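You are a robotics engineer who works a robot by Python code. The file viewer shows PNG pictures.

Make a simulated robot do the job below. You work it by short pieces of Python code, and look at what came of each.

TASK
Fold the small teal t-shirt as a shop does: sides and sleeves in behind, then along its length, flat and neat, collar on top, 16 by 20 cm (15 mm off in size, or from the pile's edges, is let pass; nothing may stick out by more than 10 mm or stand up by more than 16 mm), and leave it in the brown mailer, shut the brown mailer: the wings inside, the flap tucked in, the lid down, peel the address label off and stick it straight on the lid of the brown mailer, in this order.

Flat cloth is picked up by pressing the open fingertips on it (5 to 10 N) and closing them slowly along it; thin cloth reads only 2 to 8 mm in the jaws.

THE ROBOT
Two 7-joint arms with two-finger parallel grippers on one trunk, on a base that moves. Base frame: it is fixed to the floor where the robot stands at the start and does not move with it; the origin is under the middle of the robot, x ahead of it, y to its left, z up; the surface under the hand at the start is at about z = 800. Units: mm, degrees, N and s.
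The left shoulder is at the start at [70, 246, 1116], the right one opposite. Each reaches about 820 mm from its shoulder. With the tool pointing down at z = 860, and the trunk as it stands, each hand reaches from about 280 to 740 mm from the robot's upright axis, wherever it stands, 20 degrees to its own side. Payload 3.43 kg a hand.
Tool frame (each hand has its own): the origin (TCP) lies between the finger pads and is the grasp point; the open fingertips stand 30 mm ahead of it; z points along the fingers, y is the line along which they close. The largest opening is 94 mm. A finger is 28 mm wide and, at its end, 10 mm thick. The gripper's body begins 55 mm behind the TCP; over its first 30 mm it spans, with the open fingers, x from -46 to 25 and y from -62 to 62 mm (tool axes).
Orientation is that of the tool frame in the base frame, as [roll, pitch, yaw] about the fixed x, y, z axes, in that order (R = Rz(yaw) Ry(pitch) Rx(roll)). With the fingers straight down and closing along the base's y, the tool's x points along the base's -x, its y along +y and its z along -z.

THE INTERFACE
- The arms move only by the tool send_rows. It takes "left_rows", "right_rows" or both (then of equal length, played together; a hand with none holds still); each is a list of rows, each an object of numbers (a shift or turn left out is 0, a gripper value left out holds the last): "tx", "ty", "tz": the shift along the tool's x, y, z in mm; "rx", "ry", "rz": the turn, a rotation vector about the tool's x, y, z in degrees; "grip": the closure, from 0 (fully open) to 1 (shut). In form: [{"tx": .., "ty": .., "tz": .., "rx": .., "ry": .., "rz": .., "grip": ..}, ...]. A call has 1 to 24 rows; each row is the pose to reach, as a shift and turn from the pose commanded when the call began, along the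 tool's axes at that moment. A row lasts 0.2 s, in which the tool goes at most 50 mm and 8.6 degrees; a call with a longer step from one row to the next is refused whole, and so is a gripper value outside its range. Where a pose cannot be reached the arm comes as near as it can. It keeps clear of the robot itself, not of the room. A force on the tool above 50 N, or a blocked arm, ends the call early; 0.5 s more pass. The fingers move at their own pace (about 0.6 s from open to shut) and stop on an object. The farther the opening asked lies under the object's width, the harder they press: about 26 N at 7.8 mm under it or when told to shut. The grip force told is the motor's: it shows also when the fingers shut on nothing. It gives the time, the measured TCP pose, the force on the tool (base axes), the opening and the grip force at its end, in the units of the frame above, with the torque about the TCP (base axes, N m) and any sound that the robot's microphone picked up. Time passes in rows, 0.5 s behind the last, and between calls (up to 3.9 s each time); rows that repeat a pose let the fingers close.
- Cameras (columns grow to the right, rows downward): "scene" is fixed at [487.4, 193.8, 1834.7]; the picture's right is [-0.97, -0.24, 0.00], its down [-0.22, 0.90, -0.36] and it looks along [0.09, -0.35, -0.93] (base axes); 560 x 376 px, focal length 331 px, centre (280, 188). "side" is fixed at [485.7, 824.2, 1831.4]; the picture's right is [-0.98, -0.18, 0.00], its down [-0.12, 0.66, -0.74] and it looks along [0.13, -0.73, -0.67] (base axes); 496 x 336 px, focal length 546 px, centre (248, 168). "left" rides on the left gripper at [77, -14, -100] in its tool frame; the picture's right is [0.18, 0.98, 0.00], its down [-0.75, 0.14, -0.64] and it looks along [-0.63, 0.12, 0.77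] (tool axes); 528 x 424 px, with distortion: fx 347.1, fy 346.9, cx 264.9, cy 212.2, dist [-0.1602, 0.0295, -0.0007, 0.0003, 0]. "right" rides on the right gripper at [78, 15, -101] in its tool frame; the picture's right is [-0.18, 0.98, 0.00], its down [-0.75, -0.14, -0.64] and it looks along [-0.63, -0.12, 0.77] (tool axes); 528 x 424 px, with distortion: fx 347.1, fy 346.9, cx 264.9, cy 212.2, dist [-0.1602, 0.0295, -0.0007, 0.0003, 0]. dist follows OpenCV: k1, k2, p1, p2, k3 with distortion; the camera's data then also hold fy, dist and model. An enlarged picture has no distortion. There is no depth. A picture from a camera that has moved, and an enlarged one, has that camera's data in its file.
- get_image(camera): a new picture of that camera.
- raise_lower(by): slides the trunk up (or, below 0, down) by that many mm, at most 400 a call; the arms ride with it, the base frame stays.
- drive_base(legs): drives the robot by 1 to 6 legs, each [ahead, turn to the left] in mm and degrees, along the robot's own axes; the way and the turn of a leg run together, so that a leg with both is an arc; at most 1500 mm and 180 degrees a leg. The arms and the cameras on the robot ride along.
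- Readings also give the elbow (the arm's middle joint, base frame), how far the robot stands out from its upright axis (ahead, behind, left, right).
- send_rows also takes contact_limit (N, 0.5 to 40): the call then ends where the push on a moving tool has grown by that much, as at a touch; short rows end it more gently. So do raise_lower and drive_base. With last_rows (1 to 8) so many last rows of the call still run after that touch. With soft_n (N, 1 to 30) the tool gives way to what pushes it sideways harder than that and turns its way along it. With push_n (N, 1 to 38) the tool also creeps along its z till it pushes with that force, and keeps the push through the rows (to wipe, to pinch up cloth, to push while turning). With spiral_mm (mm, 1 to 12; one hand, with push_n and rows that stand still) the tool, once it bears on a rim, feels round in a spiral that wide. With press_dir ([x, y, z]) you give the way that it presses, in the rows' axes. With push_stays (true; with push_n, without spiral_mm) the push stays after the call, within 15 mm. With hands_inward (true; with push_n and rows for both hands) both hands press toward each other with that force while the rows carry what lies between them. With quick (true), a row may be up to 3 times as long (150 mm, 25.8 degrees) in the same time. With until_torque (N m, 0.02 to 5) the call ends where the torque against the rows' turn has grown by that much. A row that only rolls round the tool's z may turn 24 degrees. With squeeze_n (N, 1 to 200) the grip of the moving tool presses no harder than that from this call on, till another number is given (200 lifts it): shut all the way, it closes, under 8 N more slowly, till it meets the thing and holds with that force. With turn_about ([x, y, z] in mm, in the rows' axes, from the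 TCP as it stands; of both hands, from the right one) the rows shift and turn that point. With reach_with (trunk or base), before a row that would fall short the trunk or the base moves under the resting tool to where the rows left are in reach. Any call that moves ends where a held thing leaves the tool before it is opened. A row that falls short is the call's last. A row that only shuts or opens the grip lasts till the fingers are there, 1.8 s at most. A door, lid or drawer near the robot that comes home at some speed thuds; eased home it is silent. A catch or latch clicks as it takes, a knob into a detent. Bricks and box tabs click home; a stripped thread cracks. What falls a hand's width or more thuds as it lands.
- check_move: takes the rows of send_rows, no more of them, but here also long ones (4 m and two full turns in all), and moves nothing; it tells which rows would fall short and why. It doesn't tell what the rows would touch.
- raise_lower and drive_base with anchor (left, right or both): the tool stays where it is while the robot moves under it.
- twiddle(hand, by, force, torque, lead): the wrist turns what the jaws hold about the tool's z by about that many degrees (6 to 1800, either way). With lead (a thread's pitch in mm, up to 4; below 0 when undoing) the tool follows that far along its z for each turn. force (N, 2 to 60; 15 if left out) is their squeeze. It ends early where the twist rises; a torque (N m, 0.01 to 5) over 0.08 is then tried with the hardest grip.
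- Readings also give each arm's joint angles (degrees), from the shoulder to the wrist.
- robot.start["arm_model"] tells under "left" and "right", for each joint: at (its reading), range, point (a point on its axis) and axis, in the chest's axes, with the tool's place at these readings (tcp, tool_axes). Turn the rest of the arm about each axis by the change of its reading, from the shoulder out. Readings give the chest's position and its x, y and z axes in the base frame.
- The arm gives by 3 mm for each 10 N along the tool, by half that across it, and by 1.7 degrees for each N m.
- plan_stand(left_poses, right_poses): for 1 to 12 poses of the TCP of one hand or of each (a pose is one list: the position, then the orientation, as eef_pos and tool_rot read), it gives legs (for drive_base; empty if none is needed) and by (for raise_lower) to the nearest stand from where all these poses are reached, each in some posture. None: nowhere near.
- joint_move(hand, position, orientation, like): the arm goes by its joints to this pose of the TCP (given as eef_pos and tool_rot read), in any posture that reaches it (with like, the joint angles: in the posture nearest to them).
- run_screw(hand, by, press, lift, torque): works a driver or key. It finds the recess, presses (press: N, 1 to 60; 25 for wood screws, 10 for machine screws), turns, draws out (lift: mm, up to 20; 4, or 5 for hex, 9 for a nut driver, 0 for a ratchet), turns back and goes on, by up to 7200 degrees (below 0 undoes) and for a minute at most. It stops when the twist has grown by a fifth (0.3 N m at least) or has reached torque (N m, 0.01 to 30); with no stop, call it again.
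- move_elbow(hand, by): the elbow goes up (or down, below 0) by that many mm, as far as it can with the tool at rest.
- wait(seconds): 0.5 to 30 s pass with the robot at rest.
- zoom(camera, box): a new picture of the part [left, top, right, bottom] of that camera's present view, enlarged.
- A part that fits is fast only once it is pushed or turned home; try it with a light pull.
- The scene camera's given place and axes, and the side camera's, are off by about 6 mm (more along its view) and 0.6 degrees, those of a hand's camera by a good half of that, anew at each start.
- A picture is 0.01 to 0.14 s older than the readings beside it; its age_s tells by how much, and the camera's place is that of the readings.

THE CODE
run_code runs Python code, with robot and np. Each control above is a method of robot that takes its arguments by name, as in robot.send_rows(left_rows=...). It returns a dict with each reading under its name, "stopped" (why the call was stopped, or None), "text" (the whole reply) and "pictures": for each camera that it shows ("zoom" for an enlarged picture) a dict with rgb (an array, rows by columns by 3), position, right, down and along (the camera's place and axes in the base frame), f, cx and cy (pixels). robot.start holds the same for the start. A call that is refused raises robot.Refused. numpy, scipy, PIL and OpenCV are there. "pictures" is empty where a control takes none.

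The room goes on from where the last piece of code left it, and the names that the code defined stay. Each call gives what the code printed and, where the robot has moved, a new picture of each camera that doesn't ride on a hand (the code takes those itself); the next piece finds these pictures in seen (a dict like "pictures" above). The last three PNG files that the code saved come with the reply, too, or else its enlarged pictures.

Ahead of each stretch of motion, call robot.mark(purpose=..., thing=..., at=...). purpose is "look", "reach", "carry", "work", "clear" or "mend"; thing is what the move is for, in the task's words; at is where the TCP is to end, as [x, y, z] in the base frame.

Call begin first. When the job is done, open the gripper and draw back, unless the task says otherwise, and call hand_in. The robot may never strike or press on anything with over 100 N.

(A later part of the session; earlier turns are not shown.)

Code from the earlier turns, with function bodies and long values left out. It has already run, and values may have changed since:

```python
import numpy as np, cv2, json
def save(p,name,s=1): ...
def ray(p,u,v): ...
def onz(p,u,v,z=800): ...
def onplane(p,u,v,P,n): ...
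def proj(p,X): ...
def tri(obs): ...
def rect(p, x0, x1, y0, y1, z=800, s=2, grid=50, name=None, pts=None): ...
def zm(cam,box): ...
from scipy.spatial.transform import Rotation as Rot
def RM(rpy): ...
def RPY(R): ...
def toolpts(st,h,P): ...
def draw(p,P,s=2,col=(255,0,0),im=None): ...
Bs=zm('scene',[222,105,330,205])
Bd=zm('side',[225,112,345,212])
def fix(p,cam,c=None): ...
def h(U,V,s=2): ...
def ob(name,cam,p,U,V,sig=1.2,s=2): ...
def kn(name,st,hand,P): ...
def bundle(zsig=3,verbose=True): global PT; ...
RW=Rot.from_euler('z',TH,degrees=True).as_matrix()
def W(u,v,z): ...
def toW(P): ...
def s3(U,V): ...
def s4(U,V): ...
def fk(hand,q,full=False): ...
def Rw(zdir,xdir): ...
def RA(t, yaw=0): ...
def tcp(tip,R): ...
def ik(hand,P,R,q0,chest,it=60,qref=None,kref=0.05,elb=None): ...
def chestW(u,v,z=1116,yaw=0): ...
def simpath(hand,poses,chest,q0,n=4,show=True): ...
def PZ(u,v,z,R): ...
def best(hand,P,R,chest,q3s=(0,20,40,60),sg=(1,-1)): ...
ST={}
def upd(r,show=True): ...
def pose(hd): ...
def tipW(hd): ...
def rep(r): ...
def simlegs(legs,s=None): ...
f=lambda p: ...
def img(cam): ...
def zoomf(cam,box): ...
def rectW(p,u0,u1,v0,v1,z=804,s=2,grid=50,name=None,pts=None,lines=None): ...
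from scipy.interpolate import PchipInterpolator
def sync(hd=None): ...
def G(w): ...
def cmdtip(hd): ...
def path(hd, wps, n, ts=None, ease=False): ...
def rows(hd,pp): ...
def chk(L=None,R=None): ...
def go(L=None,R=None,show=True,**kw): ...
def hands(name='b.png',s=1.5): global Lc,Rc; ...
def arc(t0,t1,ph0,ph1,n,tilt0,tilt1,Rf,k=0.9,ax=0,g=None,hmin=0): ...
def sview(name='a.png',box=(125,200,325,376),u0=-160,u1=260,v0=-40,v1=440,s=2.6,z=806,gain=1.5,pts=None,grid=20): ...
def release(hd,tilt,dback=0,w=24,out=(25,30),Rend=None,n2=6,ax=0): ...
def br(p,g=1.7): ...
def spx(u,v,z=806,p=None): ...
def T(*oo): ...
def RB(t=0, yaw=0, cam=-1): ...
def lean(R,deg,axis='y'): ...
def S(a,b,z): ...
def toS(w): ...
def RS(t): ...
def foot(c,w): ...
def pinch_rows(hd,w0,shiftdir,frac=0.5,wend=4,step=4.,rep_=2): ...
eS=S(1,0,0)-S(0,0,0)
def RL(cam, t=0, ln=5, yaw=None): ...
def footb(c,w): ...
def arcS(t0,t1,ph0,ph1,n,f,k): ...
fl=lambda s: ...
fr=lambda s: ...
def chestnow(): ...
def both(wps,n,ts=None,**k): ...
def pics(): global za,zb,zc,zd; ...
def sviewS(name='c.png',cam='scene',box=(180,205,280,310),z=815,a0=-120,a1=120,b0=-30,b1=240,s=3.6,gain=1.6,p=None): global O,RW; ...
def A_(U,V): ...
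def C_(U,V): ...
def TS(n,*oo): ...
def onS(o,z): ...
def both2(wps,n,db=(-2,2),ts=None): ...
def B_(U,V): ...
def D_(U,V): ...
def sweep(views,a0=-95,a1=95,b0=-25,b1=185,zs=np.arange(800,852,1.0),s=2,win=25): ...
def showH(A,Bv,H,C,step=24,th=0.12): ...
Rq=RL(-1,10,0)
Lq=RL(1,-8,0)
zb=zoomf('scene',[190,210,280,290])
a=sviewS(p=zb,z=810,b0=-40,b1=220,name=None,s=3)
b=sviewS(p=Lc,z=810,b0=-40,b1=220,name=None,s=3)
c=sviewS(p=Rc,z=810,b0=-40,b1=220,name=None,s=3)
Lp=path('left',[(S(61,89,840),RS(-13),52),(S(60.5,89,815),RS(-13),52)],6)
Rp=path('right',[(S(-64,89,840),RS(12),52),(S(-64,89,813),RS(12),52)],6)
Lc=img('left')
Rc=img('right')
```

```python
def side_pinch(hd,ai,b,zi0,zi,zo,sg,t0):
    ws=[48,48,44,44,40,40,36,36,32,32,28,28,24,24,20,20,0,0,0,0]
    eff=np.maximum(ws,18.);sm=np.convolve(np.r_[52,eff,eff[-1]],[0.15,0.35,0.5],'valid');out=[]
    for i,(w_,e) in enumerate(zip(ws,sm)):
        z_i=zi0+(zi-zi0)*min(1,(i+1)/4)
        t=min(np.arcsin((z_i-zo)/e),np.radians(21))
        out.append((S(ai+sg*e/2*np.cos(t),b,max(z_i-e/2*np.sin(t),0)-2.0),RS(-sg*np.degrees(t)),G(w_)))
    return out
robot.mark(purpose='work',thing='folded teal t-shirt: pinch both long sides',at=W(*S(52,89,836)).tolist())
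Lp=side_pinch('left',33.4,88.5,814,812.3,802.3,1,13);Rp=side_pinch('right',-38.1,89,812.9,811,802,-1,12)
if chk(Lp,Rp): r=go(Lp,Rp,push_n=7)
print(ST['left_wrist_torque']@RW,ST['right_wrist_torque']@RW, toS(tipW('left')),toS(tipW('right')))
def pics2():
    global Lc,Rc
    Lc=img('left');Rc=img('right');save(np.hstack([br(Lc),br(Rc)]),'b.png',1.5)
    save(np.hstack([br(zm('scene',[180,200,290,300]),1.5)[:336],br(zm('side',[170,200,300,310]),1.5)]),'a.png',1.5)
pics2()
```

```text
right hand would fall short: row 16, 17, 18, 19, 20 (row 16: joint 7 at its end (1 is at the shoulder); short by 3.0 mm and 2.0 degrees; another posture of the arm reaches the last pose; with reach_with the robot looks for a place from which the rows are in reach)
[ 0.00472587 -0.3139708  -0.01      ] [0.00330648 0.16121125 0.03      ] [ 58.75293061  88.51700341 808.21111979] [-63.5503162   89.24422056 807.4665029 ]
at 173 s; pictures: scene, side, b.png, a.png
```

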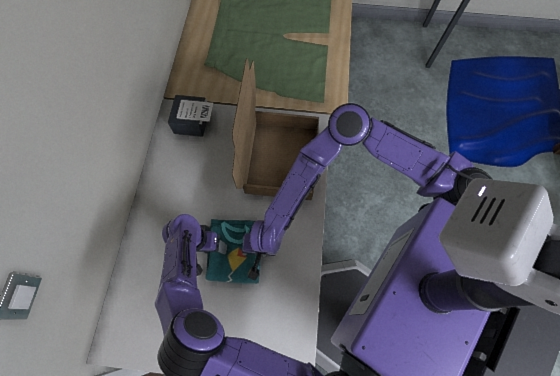

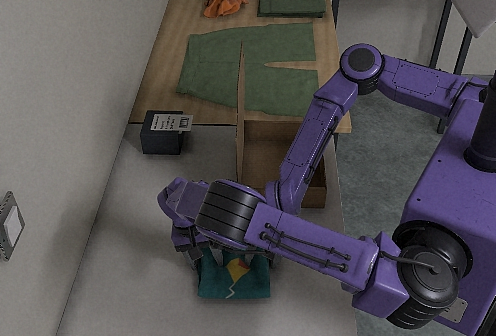

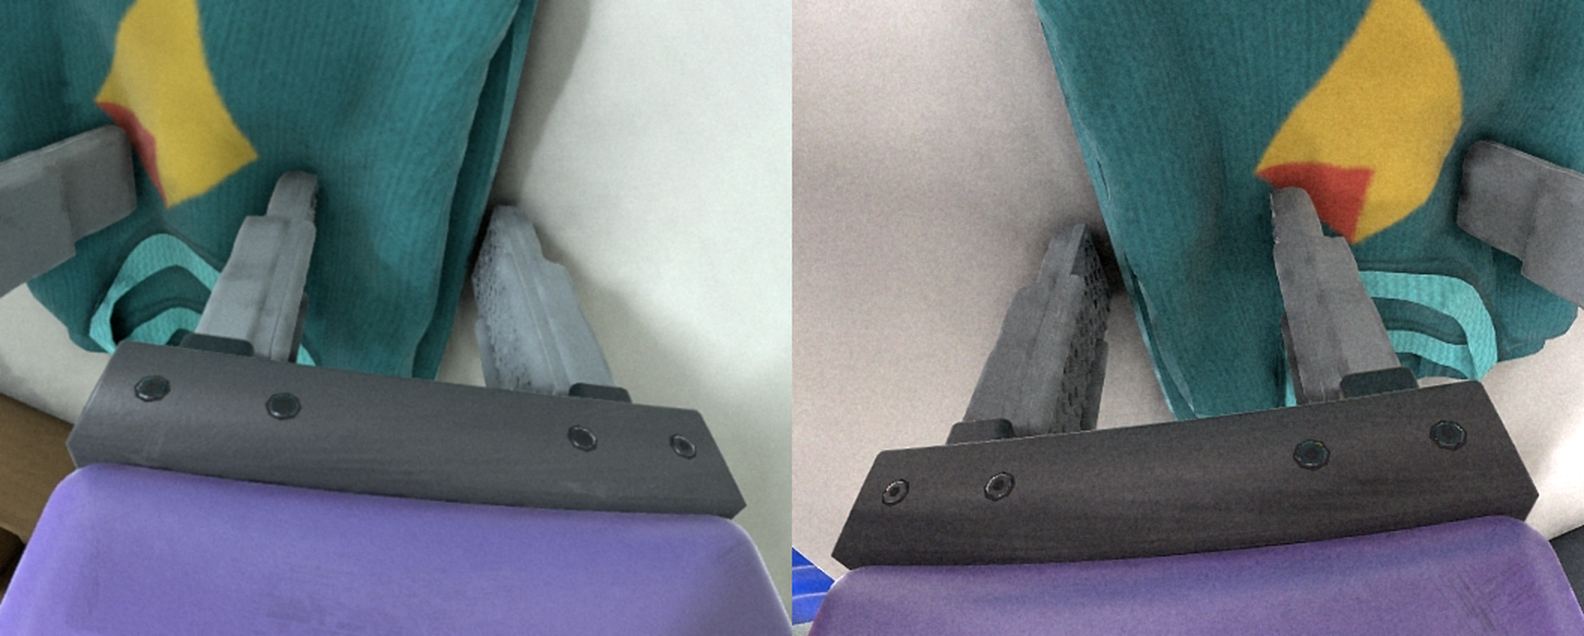

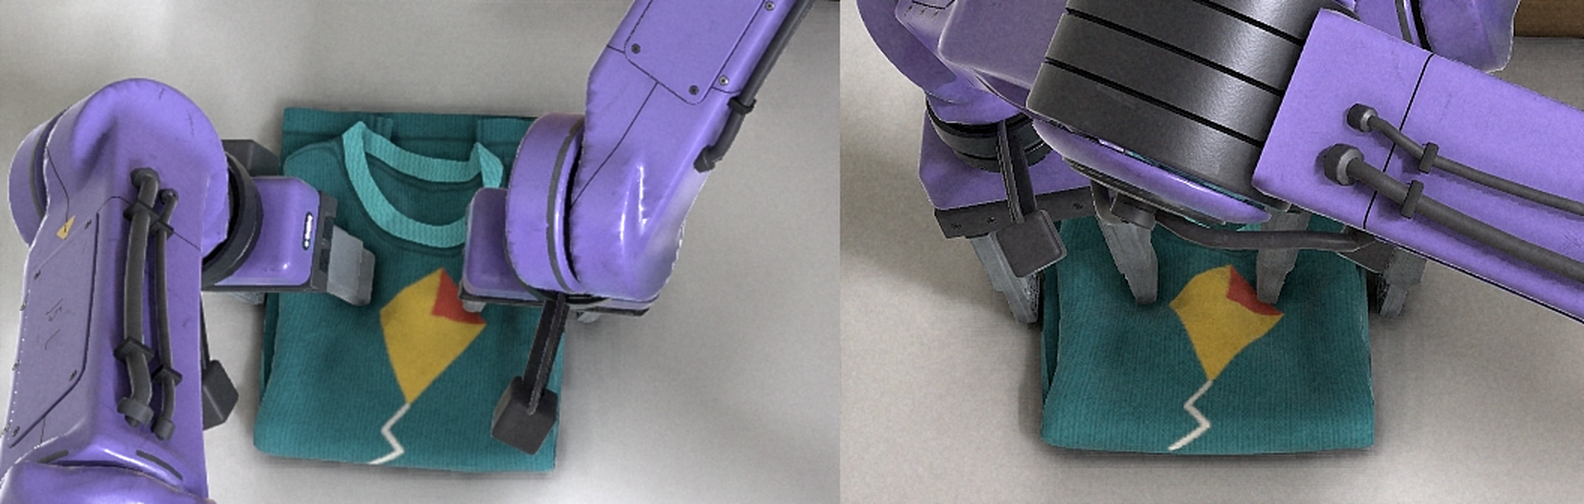

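```python
Rp=[(p,Rot.from_euler('z',4*min(1,(i+1)/16),degrees=True).as_matrix()@R,g) for i,(p,R,g) in enumerate(side_pinch('right',-38.1,89,812.9,811,802,-1,12))]
if chk(Lp,Rp): r=go(Lp,Rp,push_n=7)
print(ST['left_wrist_torque']@RW,ST['right_wrist_torque']@RW, toS(tipW('left')),toS(tipW('right')))
pics2()
```

```text
right hand would fall short: row 17, 18, 19, 20 (row 17: the arm would meet the robot's body; short by 3.0 mm and 2.0 degrees; another posture of the arm reaches the last pose; with reach_with the robot looks for a place from which the rows are in reach)
[ 0.00472587 -0.3139708  -0.01      ] [0.00330648 0.16121125 0.03      ] [ 58.75293061  88.51700341 808.21111979] [-63.5503162   89.24422056 807.4665029 ]
at 173 s; pictures: scene, side, b.png, a.png
```

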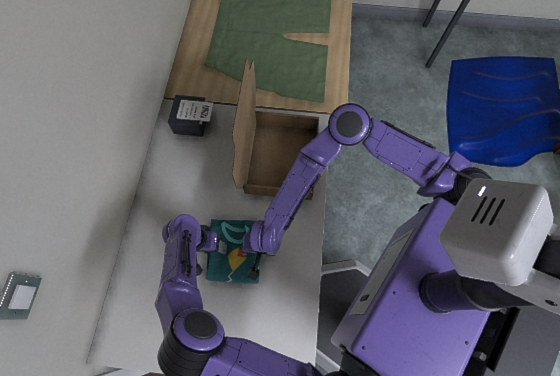

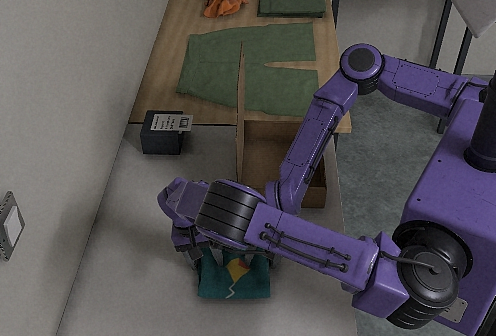

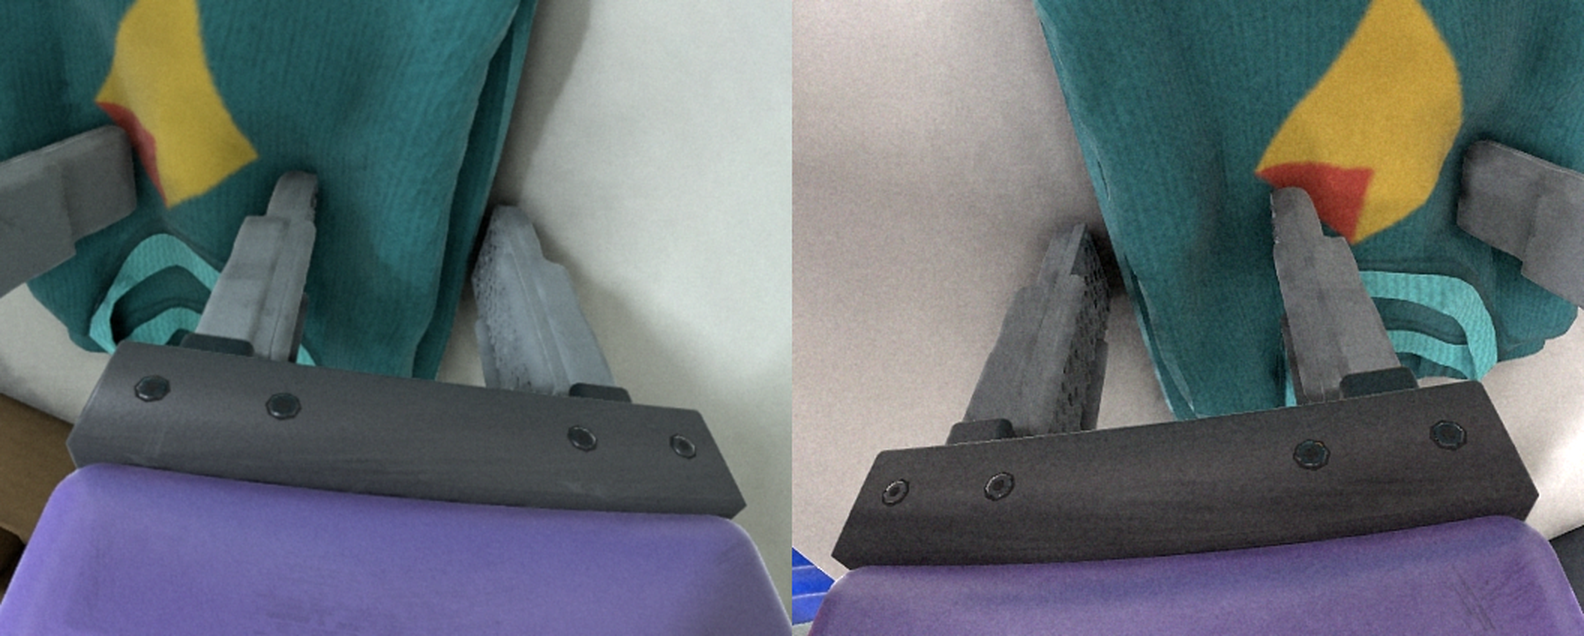

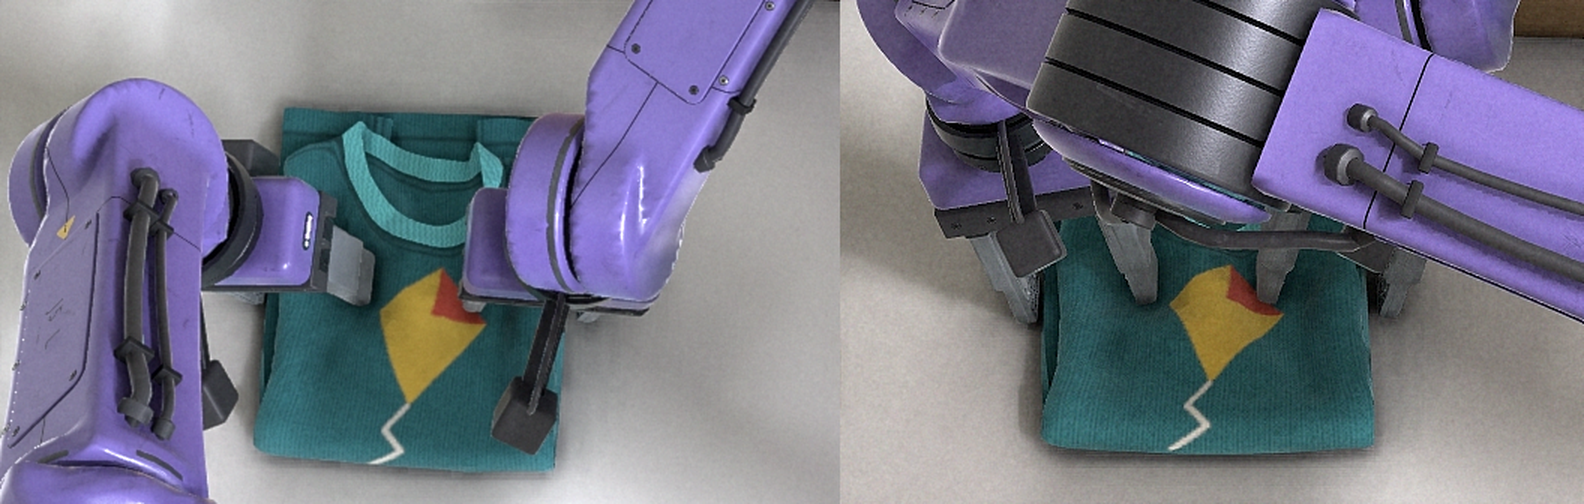

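```python
def yawed(pp,y): return [(p,Rot.from_euler('z',y*min(1,(i+1)/14),degrees=True).as_matrix()@R,g) for i,(p,R,g) in enumerate(pp)]
R0p=side_pinch('right',-38.1,89,812.9,811,802,-1,12)
for y in(4,8):
    print(y,'right only');chk(None,yawed(R0p,y));print('both');chk(Lp,yawed(R0p,y))
sh=lambda pp,d:[(p+eS*d*min(1,(i+1)/16),R,g) for i,(p,R,g) in enumerate(pp)]
print('apart');chk(sh(Lp,4),sh(yawed(R0p,6),-4))
```

```text
4 right only
right hand would fall short: row 17, 18, 19, 20 (row 17: the arm would meet the robot's body; short by 3.0 mm and 1.0 degrees; another posture of the arm reaches the last pose; with reach_with the robot looks for a place from which the rows are in reach)
both
right hand would fall short: row 17, 18, 19, 20 (row 17: the arm would meet the robot's body; short by 3.0 mm and 1.0 degrees; another posture of the arm reaches the last pose; with reach_with the robot looks for a place from which the rows are in reach)
8 right only
every row is in reach
both
every row is in reach
apart
every row is in reach
at 173 s; pictures: scene, side
```

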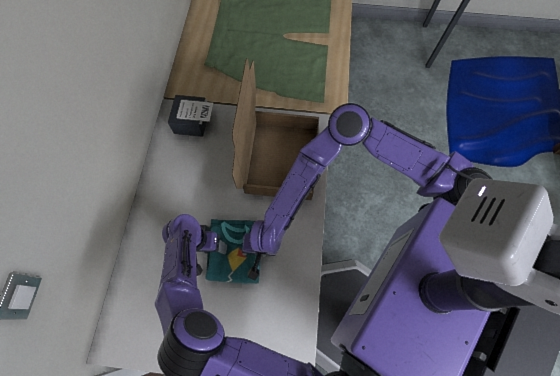

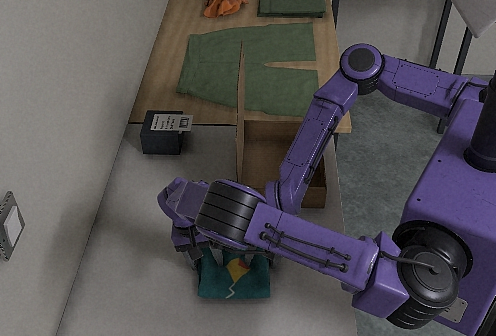

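```python
Lq_,Rq_=sh(Lp,2),sh(yawed(R0p,7),-2)
if chk(Lq_,Rq_): r=go(Lq_,Rq_,push_n=7)
print(ST['left_wrist_torque']@RW,ST['right_wrist_torque']@RW, toS(tipW('left')),toS(tipW('right')))
pics2()
```

```text
every row is in reach
t 177.5 stopped: None base [181.1, 102.7, -21.1] chest z 1165.3
  extra {'left_mean force': [-0.67, 1.0, 8.04], 'right_mean force': [-0.89, -0.39, 6.19], "left joints allow a turn about the tool's z of": [180.0, -220.0], "right joints allow a turn about the tool's z of": [0.0, -340.0]}
  left tip [ 38.4  96.3 808.7] z [-0.37 -0.02 -0.93] x [-0.05  1.   -0.  ] F [-0.4  1.1  8. ] w 9.9 gf 23.9 q [104, 18, 37, 72, -13, -72, -15] elb [ -17.  336. 1209.]
  right tip [-52.3  91.5 807.9] z [ 0.36  0.06 -0.93] x [-0.17  0.99 -0.  ] F [-0.7 -0.3  6.3] w 8.7 gf 26.4 q [98, 5, 58, 101, -97, -54, 173] elb [-285. -162. 1191.]
[-0.13811426  0.1616306  -0.03      ] [ 0.17459849 -0.25790573  0.01      ] [ 42.12118057  89.2632238  808.70687536] [-48.6770782   89.15589079 807.92606531]
at 178 s; pictures: scene, side, b.png, a.png
```

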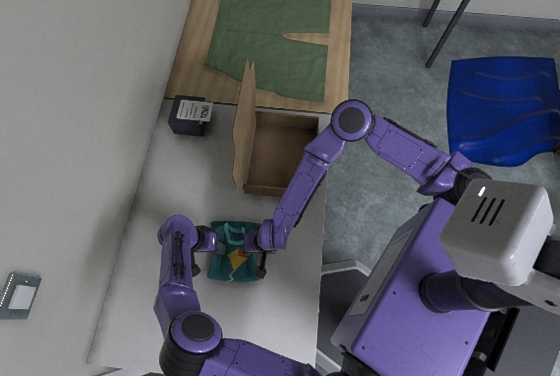

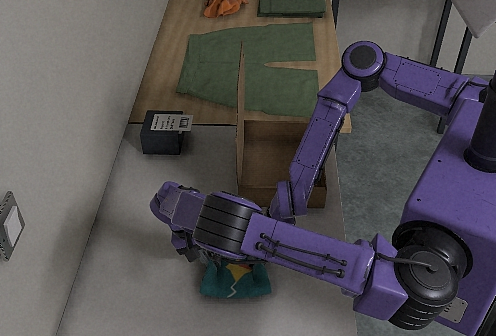

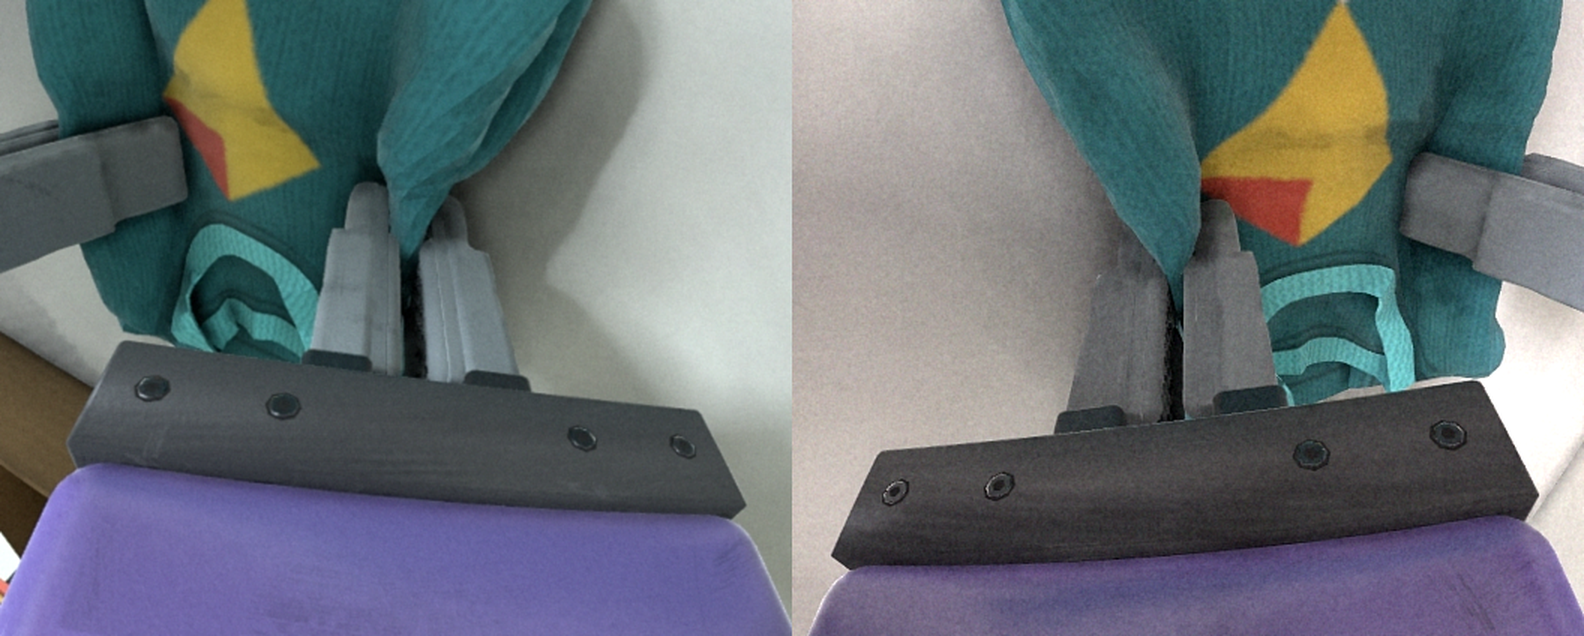

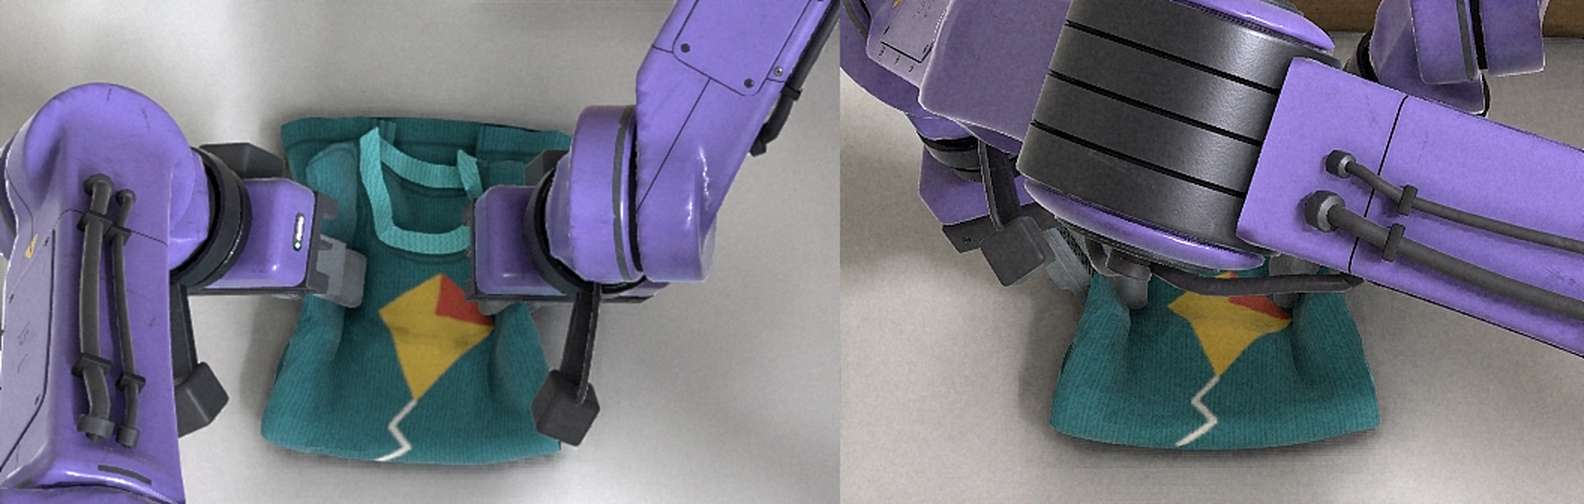

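```python
sync()
G0={hd:(tipW(hd),pose(hd)[1]) for hd in('left','right')}
C0=(G0['left'][0]+G0['right'][0])/2;print(C0)
def carry(poses):
    # poses: (centre W, yaw about vertical)
    out={}
    for hd in G0:
        out[hd]=[]
        for c,y in poses:
            Rz=Rot.from_euler('z',y,degrees=True).as_matrix()
            out[hd].append((np.array(c)+Rz@(G0[hd][0]-C0),Rz@G0[hd][1],None))
    return out['left'],out['right']
robot.mark(purpose='carry',thing='folded teal t-shirt, to the brown mailer',at=W(-120,-195,838).tolist())
Lp,Rp=carry([(C0+[0,0,z],y) for z,y in zip([3,8,15,24,34,45],[0,0,0.5,1,2,3])])
if chk(Lp,Rp): r=go(Lp,Rp)
pics2()
```

```text
[ -6.94232399  93.91574412 808.31647033]
every row is in reach
t 180.2 stopped: None base [181.1, 102.7, -21.1] chest z 1165.4
  extra {"left joints allow a turn about the tool's z of": [190.0, -220.0], "right joints allow a turn about the tool's z of": [0.0, -330.0]}
  left tip [ 38.8  99.  850.1] z [-0.36 -0.04 -0.93] x [-0.1  1.  -0. ] F [-1.1  0.3 -1.5] w 9.2 gf 22.8 q [111, 20, 36, 78, -11, -74, -11] elb [ -20.  350. 1241.]
  right tip [-50.7  89.  849.7] z [ 0.35  0.08 -0.93] x [-0.22  0.97  0.  ] F [-0.9 -0.8 -0.7] w 8.5 gf 26.1 q [103, 8, 60, 104, -89, -56, 166] elb [-295. -171. 1218.]
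at 181 s; pictures: scene, side, b.png, a.png
```

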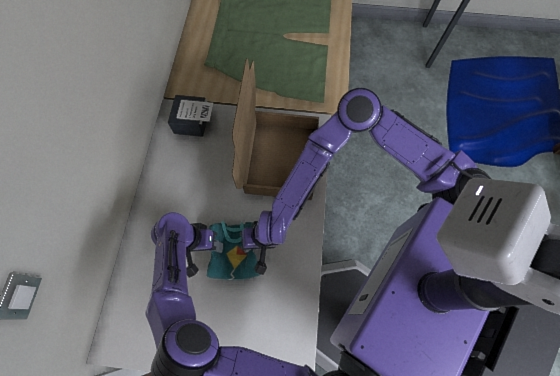

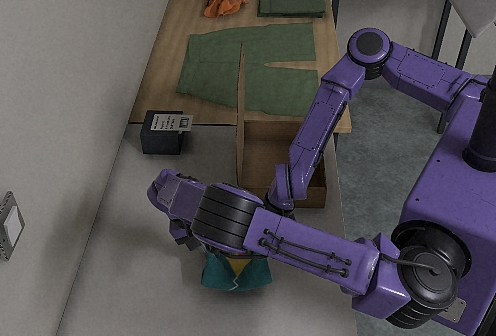

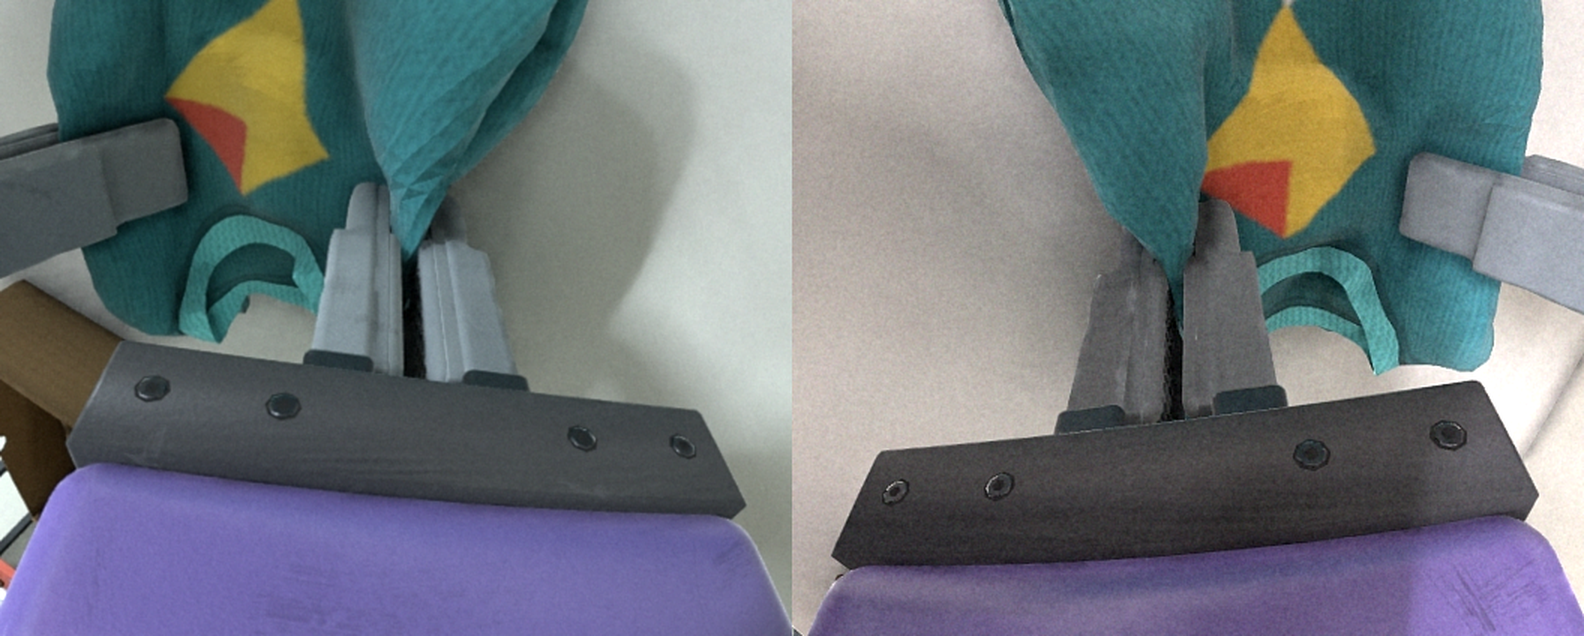

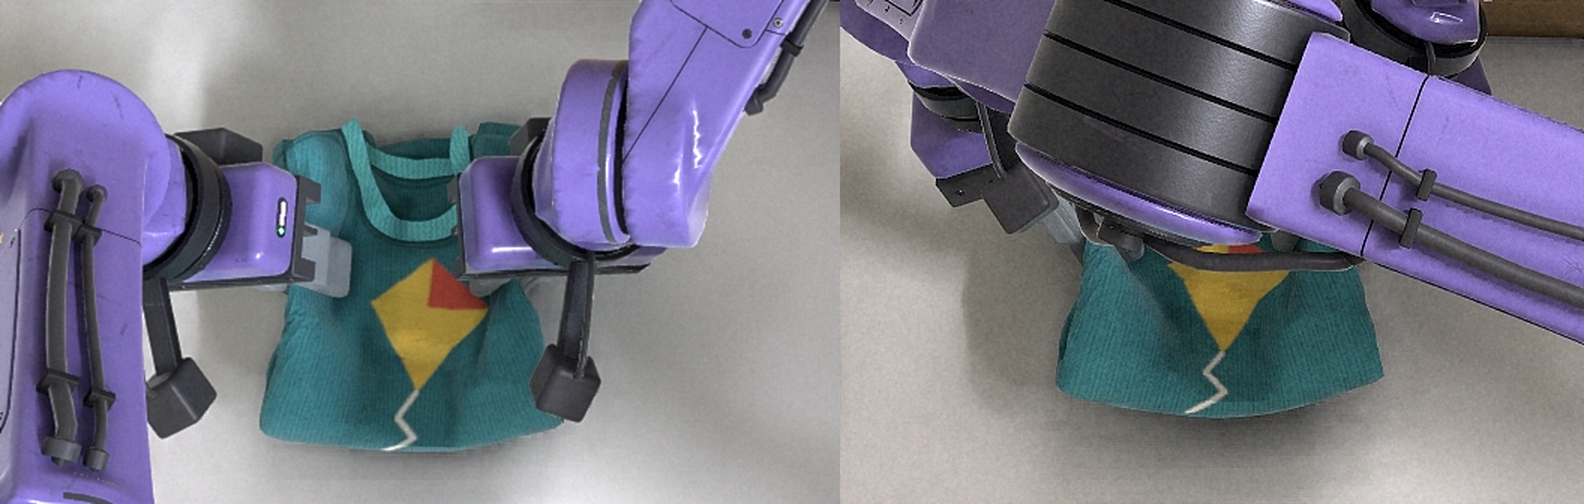

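```python
def carrypath(wps,n,ts):
    Wp=np.array(wps,float);s=np.linspace(0,ts[-1],n+1)[1:];X=PchipInterpolator(ts,Wp)(s)
    return carry([(x[:3],x[3]) for x in X])
Lp,Rp=carrypath([[*(C0+[0,0,45]),3],[-25,92,895,15],[-75,80,930,52],[-115,55,945,86]],18,[0,5,11,18])
if chk(Lp,Rp): r=go(Lp,Rp)
Lc=img('left');Rc=img('right');save(np.hstack([br(Lc),br(Rc)]),'b.png',1.5)
zb=zoomf('scene',[200,170,320,290]);zd=zoomf('side',[200,150,350,290])
save(np.hstack([br(zb,1.5)[:336],br(zd,1.5)]),'a.png',1.5)
```

```text
every row is in reach
!! left off by 4.7
t 185.0 stopped: None base [181.1, 102.7, -21.1] chest z 1166.6
  extra {"left joints allow a turn about the tool's z of": [300.0, -170.0], "right joints allow a turn about the tool's z of": [190.0, -270.0]}
  left tip [-114.3  100.   940.7] z [-0.   -0.36 -0.93] x [-1.    0.02 -0.01] F [ 0.8 -1.3 -1.9] w 9.0 gf 21.4 q [158, 6, 25, 136, 2, -11, 51] elb [-169.  360. 1424.]
  right tip [-113.6    9.1  942. ] z [-0.05  0.37 -0.93] x [-0.99 -0.1   0.01] F [-0.5  0.2 -0.3] w 8.3 gf 26.3 q [96, 33, 80, 103, -43, -84, 54] elb [-378. -262. 1190.]
at 186 s; pictures: scene, side, b.png, a.png
```

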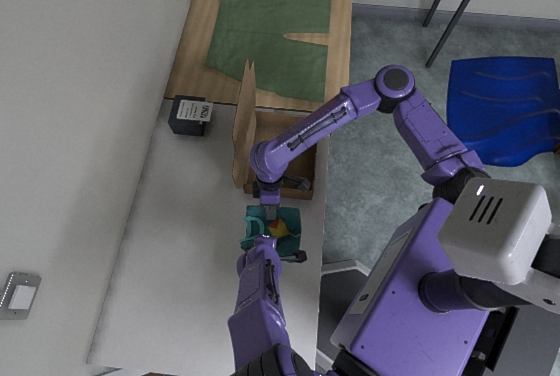

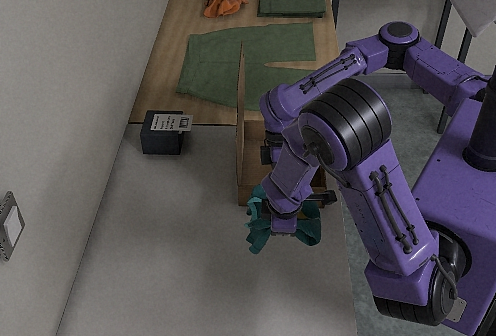

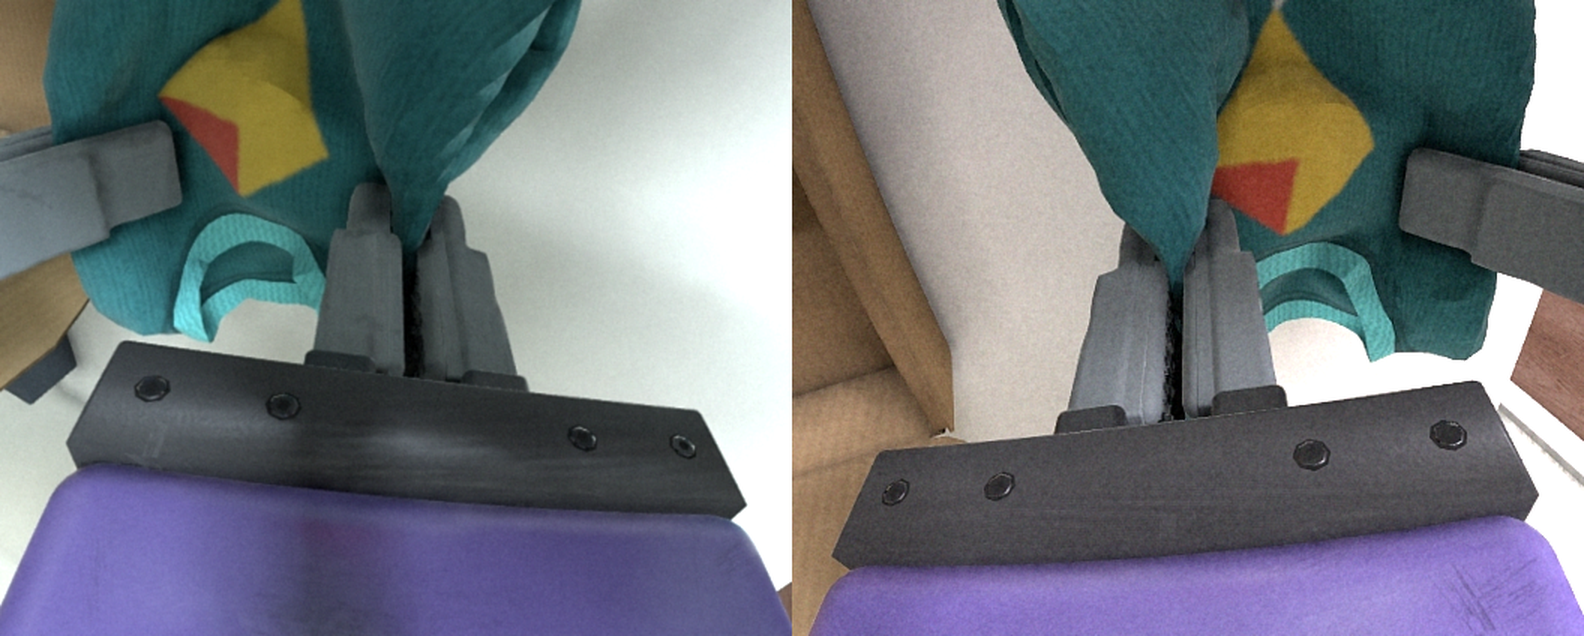

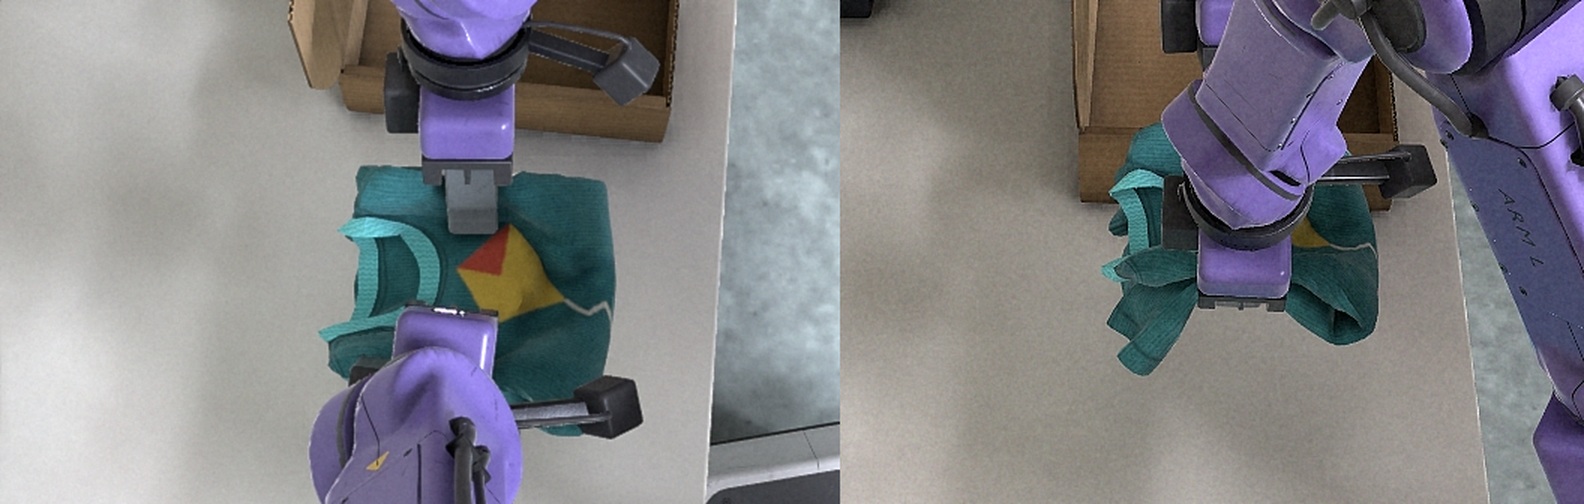

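```python
zb=zoomf('scene',[230,195,310,262]);zd=zoomf('side',[235,178,330,262])
save(br(zb,1.6),'a.png',2);save(br(zd,1.7),'b.png',2)
for U,V in[(200,585),(140,500),(140,380),(690,520),(760,450)]: print((U,V),[toW(onplane(zd,*h(U,V),W(0,v,0),RW[:,1])).round() for v in(125,135)])
for n,P in [('inner BL',(343,594)),('inner FL',(828,642))]: print(n,toW(onz(fix(Bs,'scene'),*h(*P),871)).round(1))
print('inner R',toW(onz(fix(Bd,'side'),*h(400,68),870)).round(1),toW(onz(fix(Bd,'side'),*h(400,195),803)).round(1))
```

```text
(200, 585) [array([-36., 125., 895.]), array([-36., 135., 907.])]
(140, 500) [array([-20., 125., 930.]), array([-20., 135., 942.])]
(140, 380) [array([-20., 125., 978.]), array([-21., 135., 989.])]
(690, 520) [array([-167.,  125.,  928.]), array([-166.,  135.,  940.])]
(760, 450) [array([-184.,  125.,  957.]), array([-182.,  135.,  968.])]
inner BL [ -21.1 -109.8  871. ]
inner FL [-225.4 -110.6  871. ]
inner R [ -88.3 -378.6  870. ] [ -90.1 -374.2  803. ]
at 186 s; pictures: a.png, b.png
```

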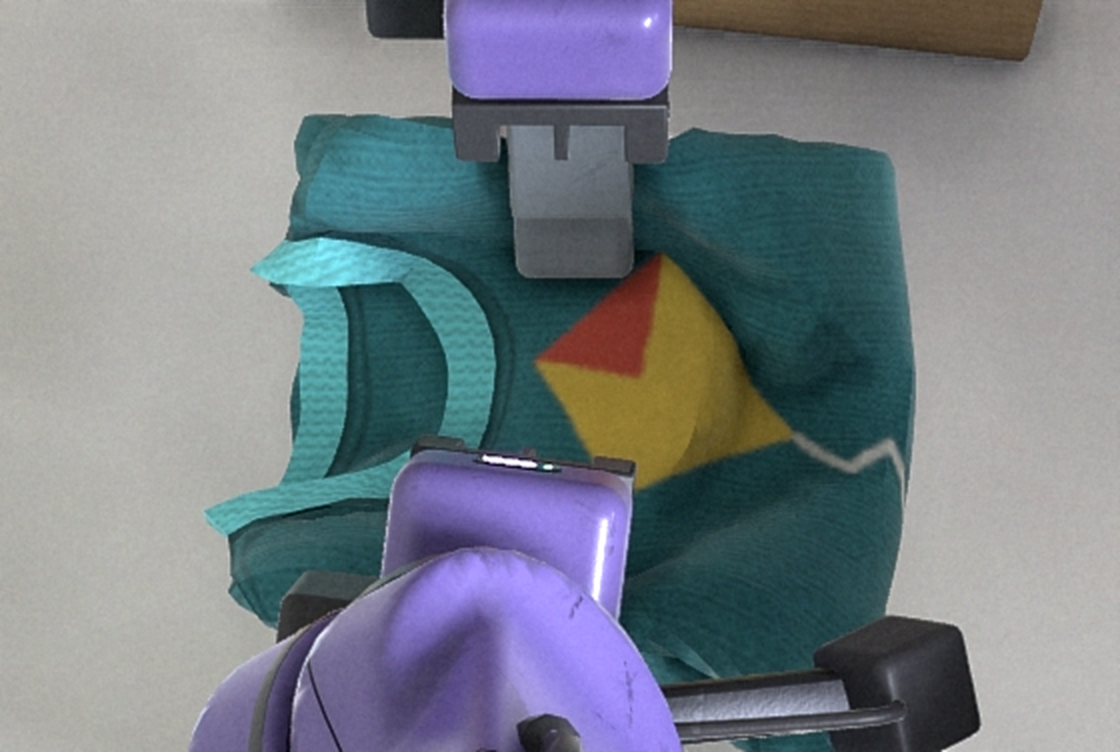

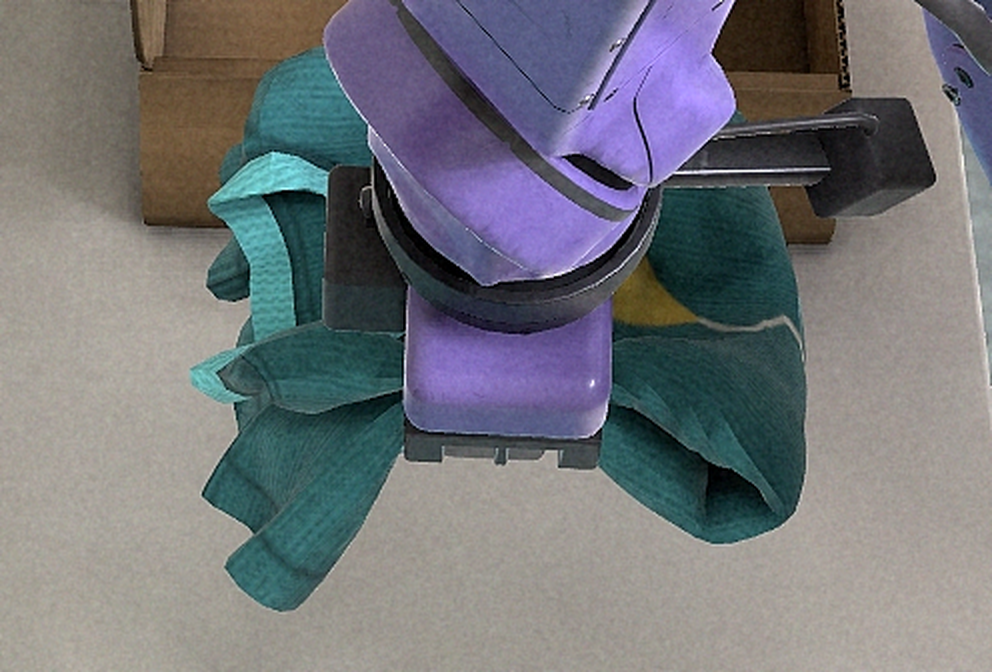

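```python
def carry2(wps,n,ts):
    # (u,v,z,untilt)
    X=PchipInterpolator(ts,np.array(wps,float))(np.linspace(0,ts[-1],n+1)[1:]);L_,R_=carry([(x[:3],86) for x in X])
    ut=lambda R,d:Rot.from_rotvec(RW@np.array([1.,0,0])*np.radians(d)).as_matrix()@R
    return [(p,ut(R,x[3]),g) for (p,R,g),x in zip(L_,X)],[(p,ut(R,-x[3]),g) for (p,R,g),x in zip(R_,X)]
Lp,Rp=carry2([[-115,55,945,0],[-125,-60,950,0],[-122,-200,948,1],[-114,-243,925,3],[-111,-243,868,4]],22,[0,6,13,17,22])
print((RW.T@Lp[-1][1])[:,2],(RW.T@Rp[-1][1])[:,2],Lp[-1][0],Rp[-1][0])
if chk(Lp,Rp): r=go(Lp,Rp)
def pics3():
    global Lc,Rc,zb,zd
    Lc=img('left');Rc=img('right');save(np.hstack([br(Lc),br(Rc)]),'b.png',1.5)
    zb=zoomf('scene',[222,100,335,205]);zd=zoomf('side',[220,105,345,215])
    save(np.hstack([br(zb,1.6)[:336,40:520],br(zd,1.6)[:,30:460]]),'a.png',1.7)
pics3()
```

```text
[-0.00446461 -0.30235755 -0.95318413] [-0.03510953  0.30237009 -0.95254378] [-110.26133427 -197.60684851  868.39040503] [-111.73866573 -288.39315149  867.60959497]
every row is in reach
!! left off by 5.0
!! right off by 4.1
t 192.1 stopped: None base [181.1, 102.7, -21.1] chest z 1163.8
  extra {"left joints allow a turn about the tool's z of": [290.0, -70.0], "right joints allow a turn about the tool's z of": [200.0, -200.0]}
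  left tip [-110.1 -198.6  863.5] z [-0.   -0.3  -0.95] x [-1.    0.02 -0.01] F [ 0.7 -1.5 -1.5] w 9.0 gf 21.6 q [98, -16, 59, 56, -49, -60, 110] elb [-112.  184. 1186.]
  right tip [-109.2 -289.4  864.9] z [-0.04  0.3  -0.95] x [-0.99 -0.1   0.01] F [-0.5  0.1  0. ] w 8.3 gf 25.9 q [88, 42, 78, 64, -38, -99, 14] elb [-419. -285. 1147.]
at 193 s; pictures: scene, side, b.png, a.png
```

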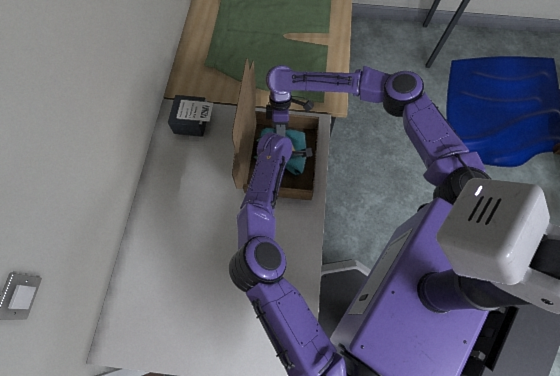

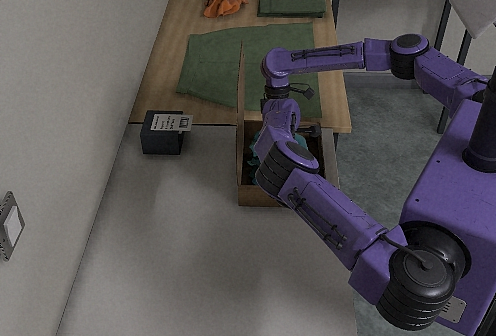

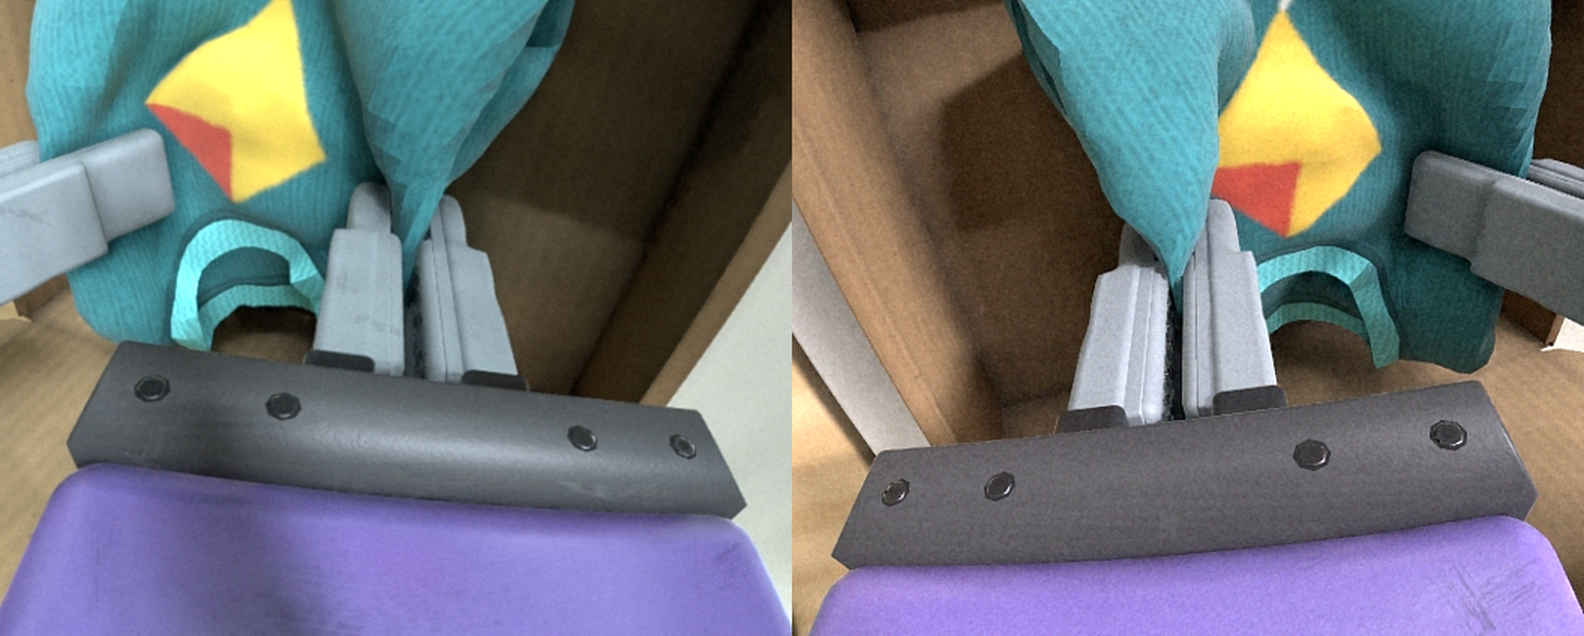

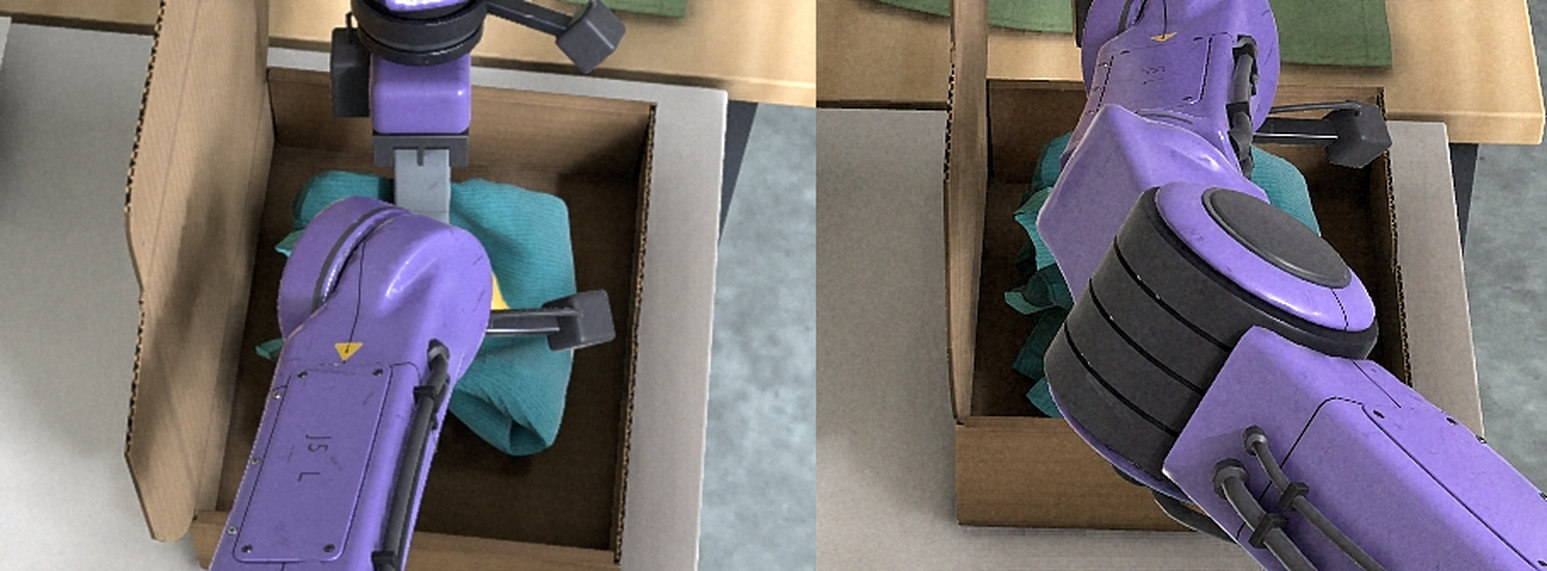

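```python
print(tipW('left'),tipW('right'))
pics3()
```

```text
[-110.10531179 -198.62466757  863.45756864] [-109.17291627 -289.43058328  864.85495061]
at 193 s; pictures: b.png, a.png
```

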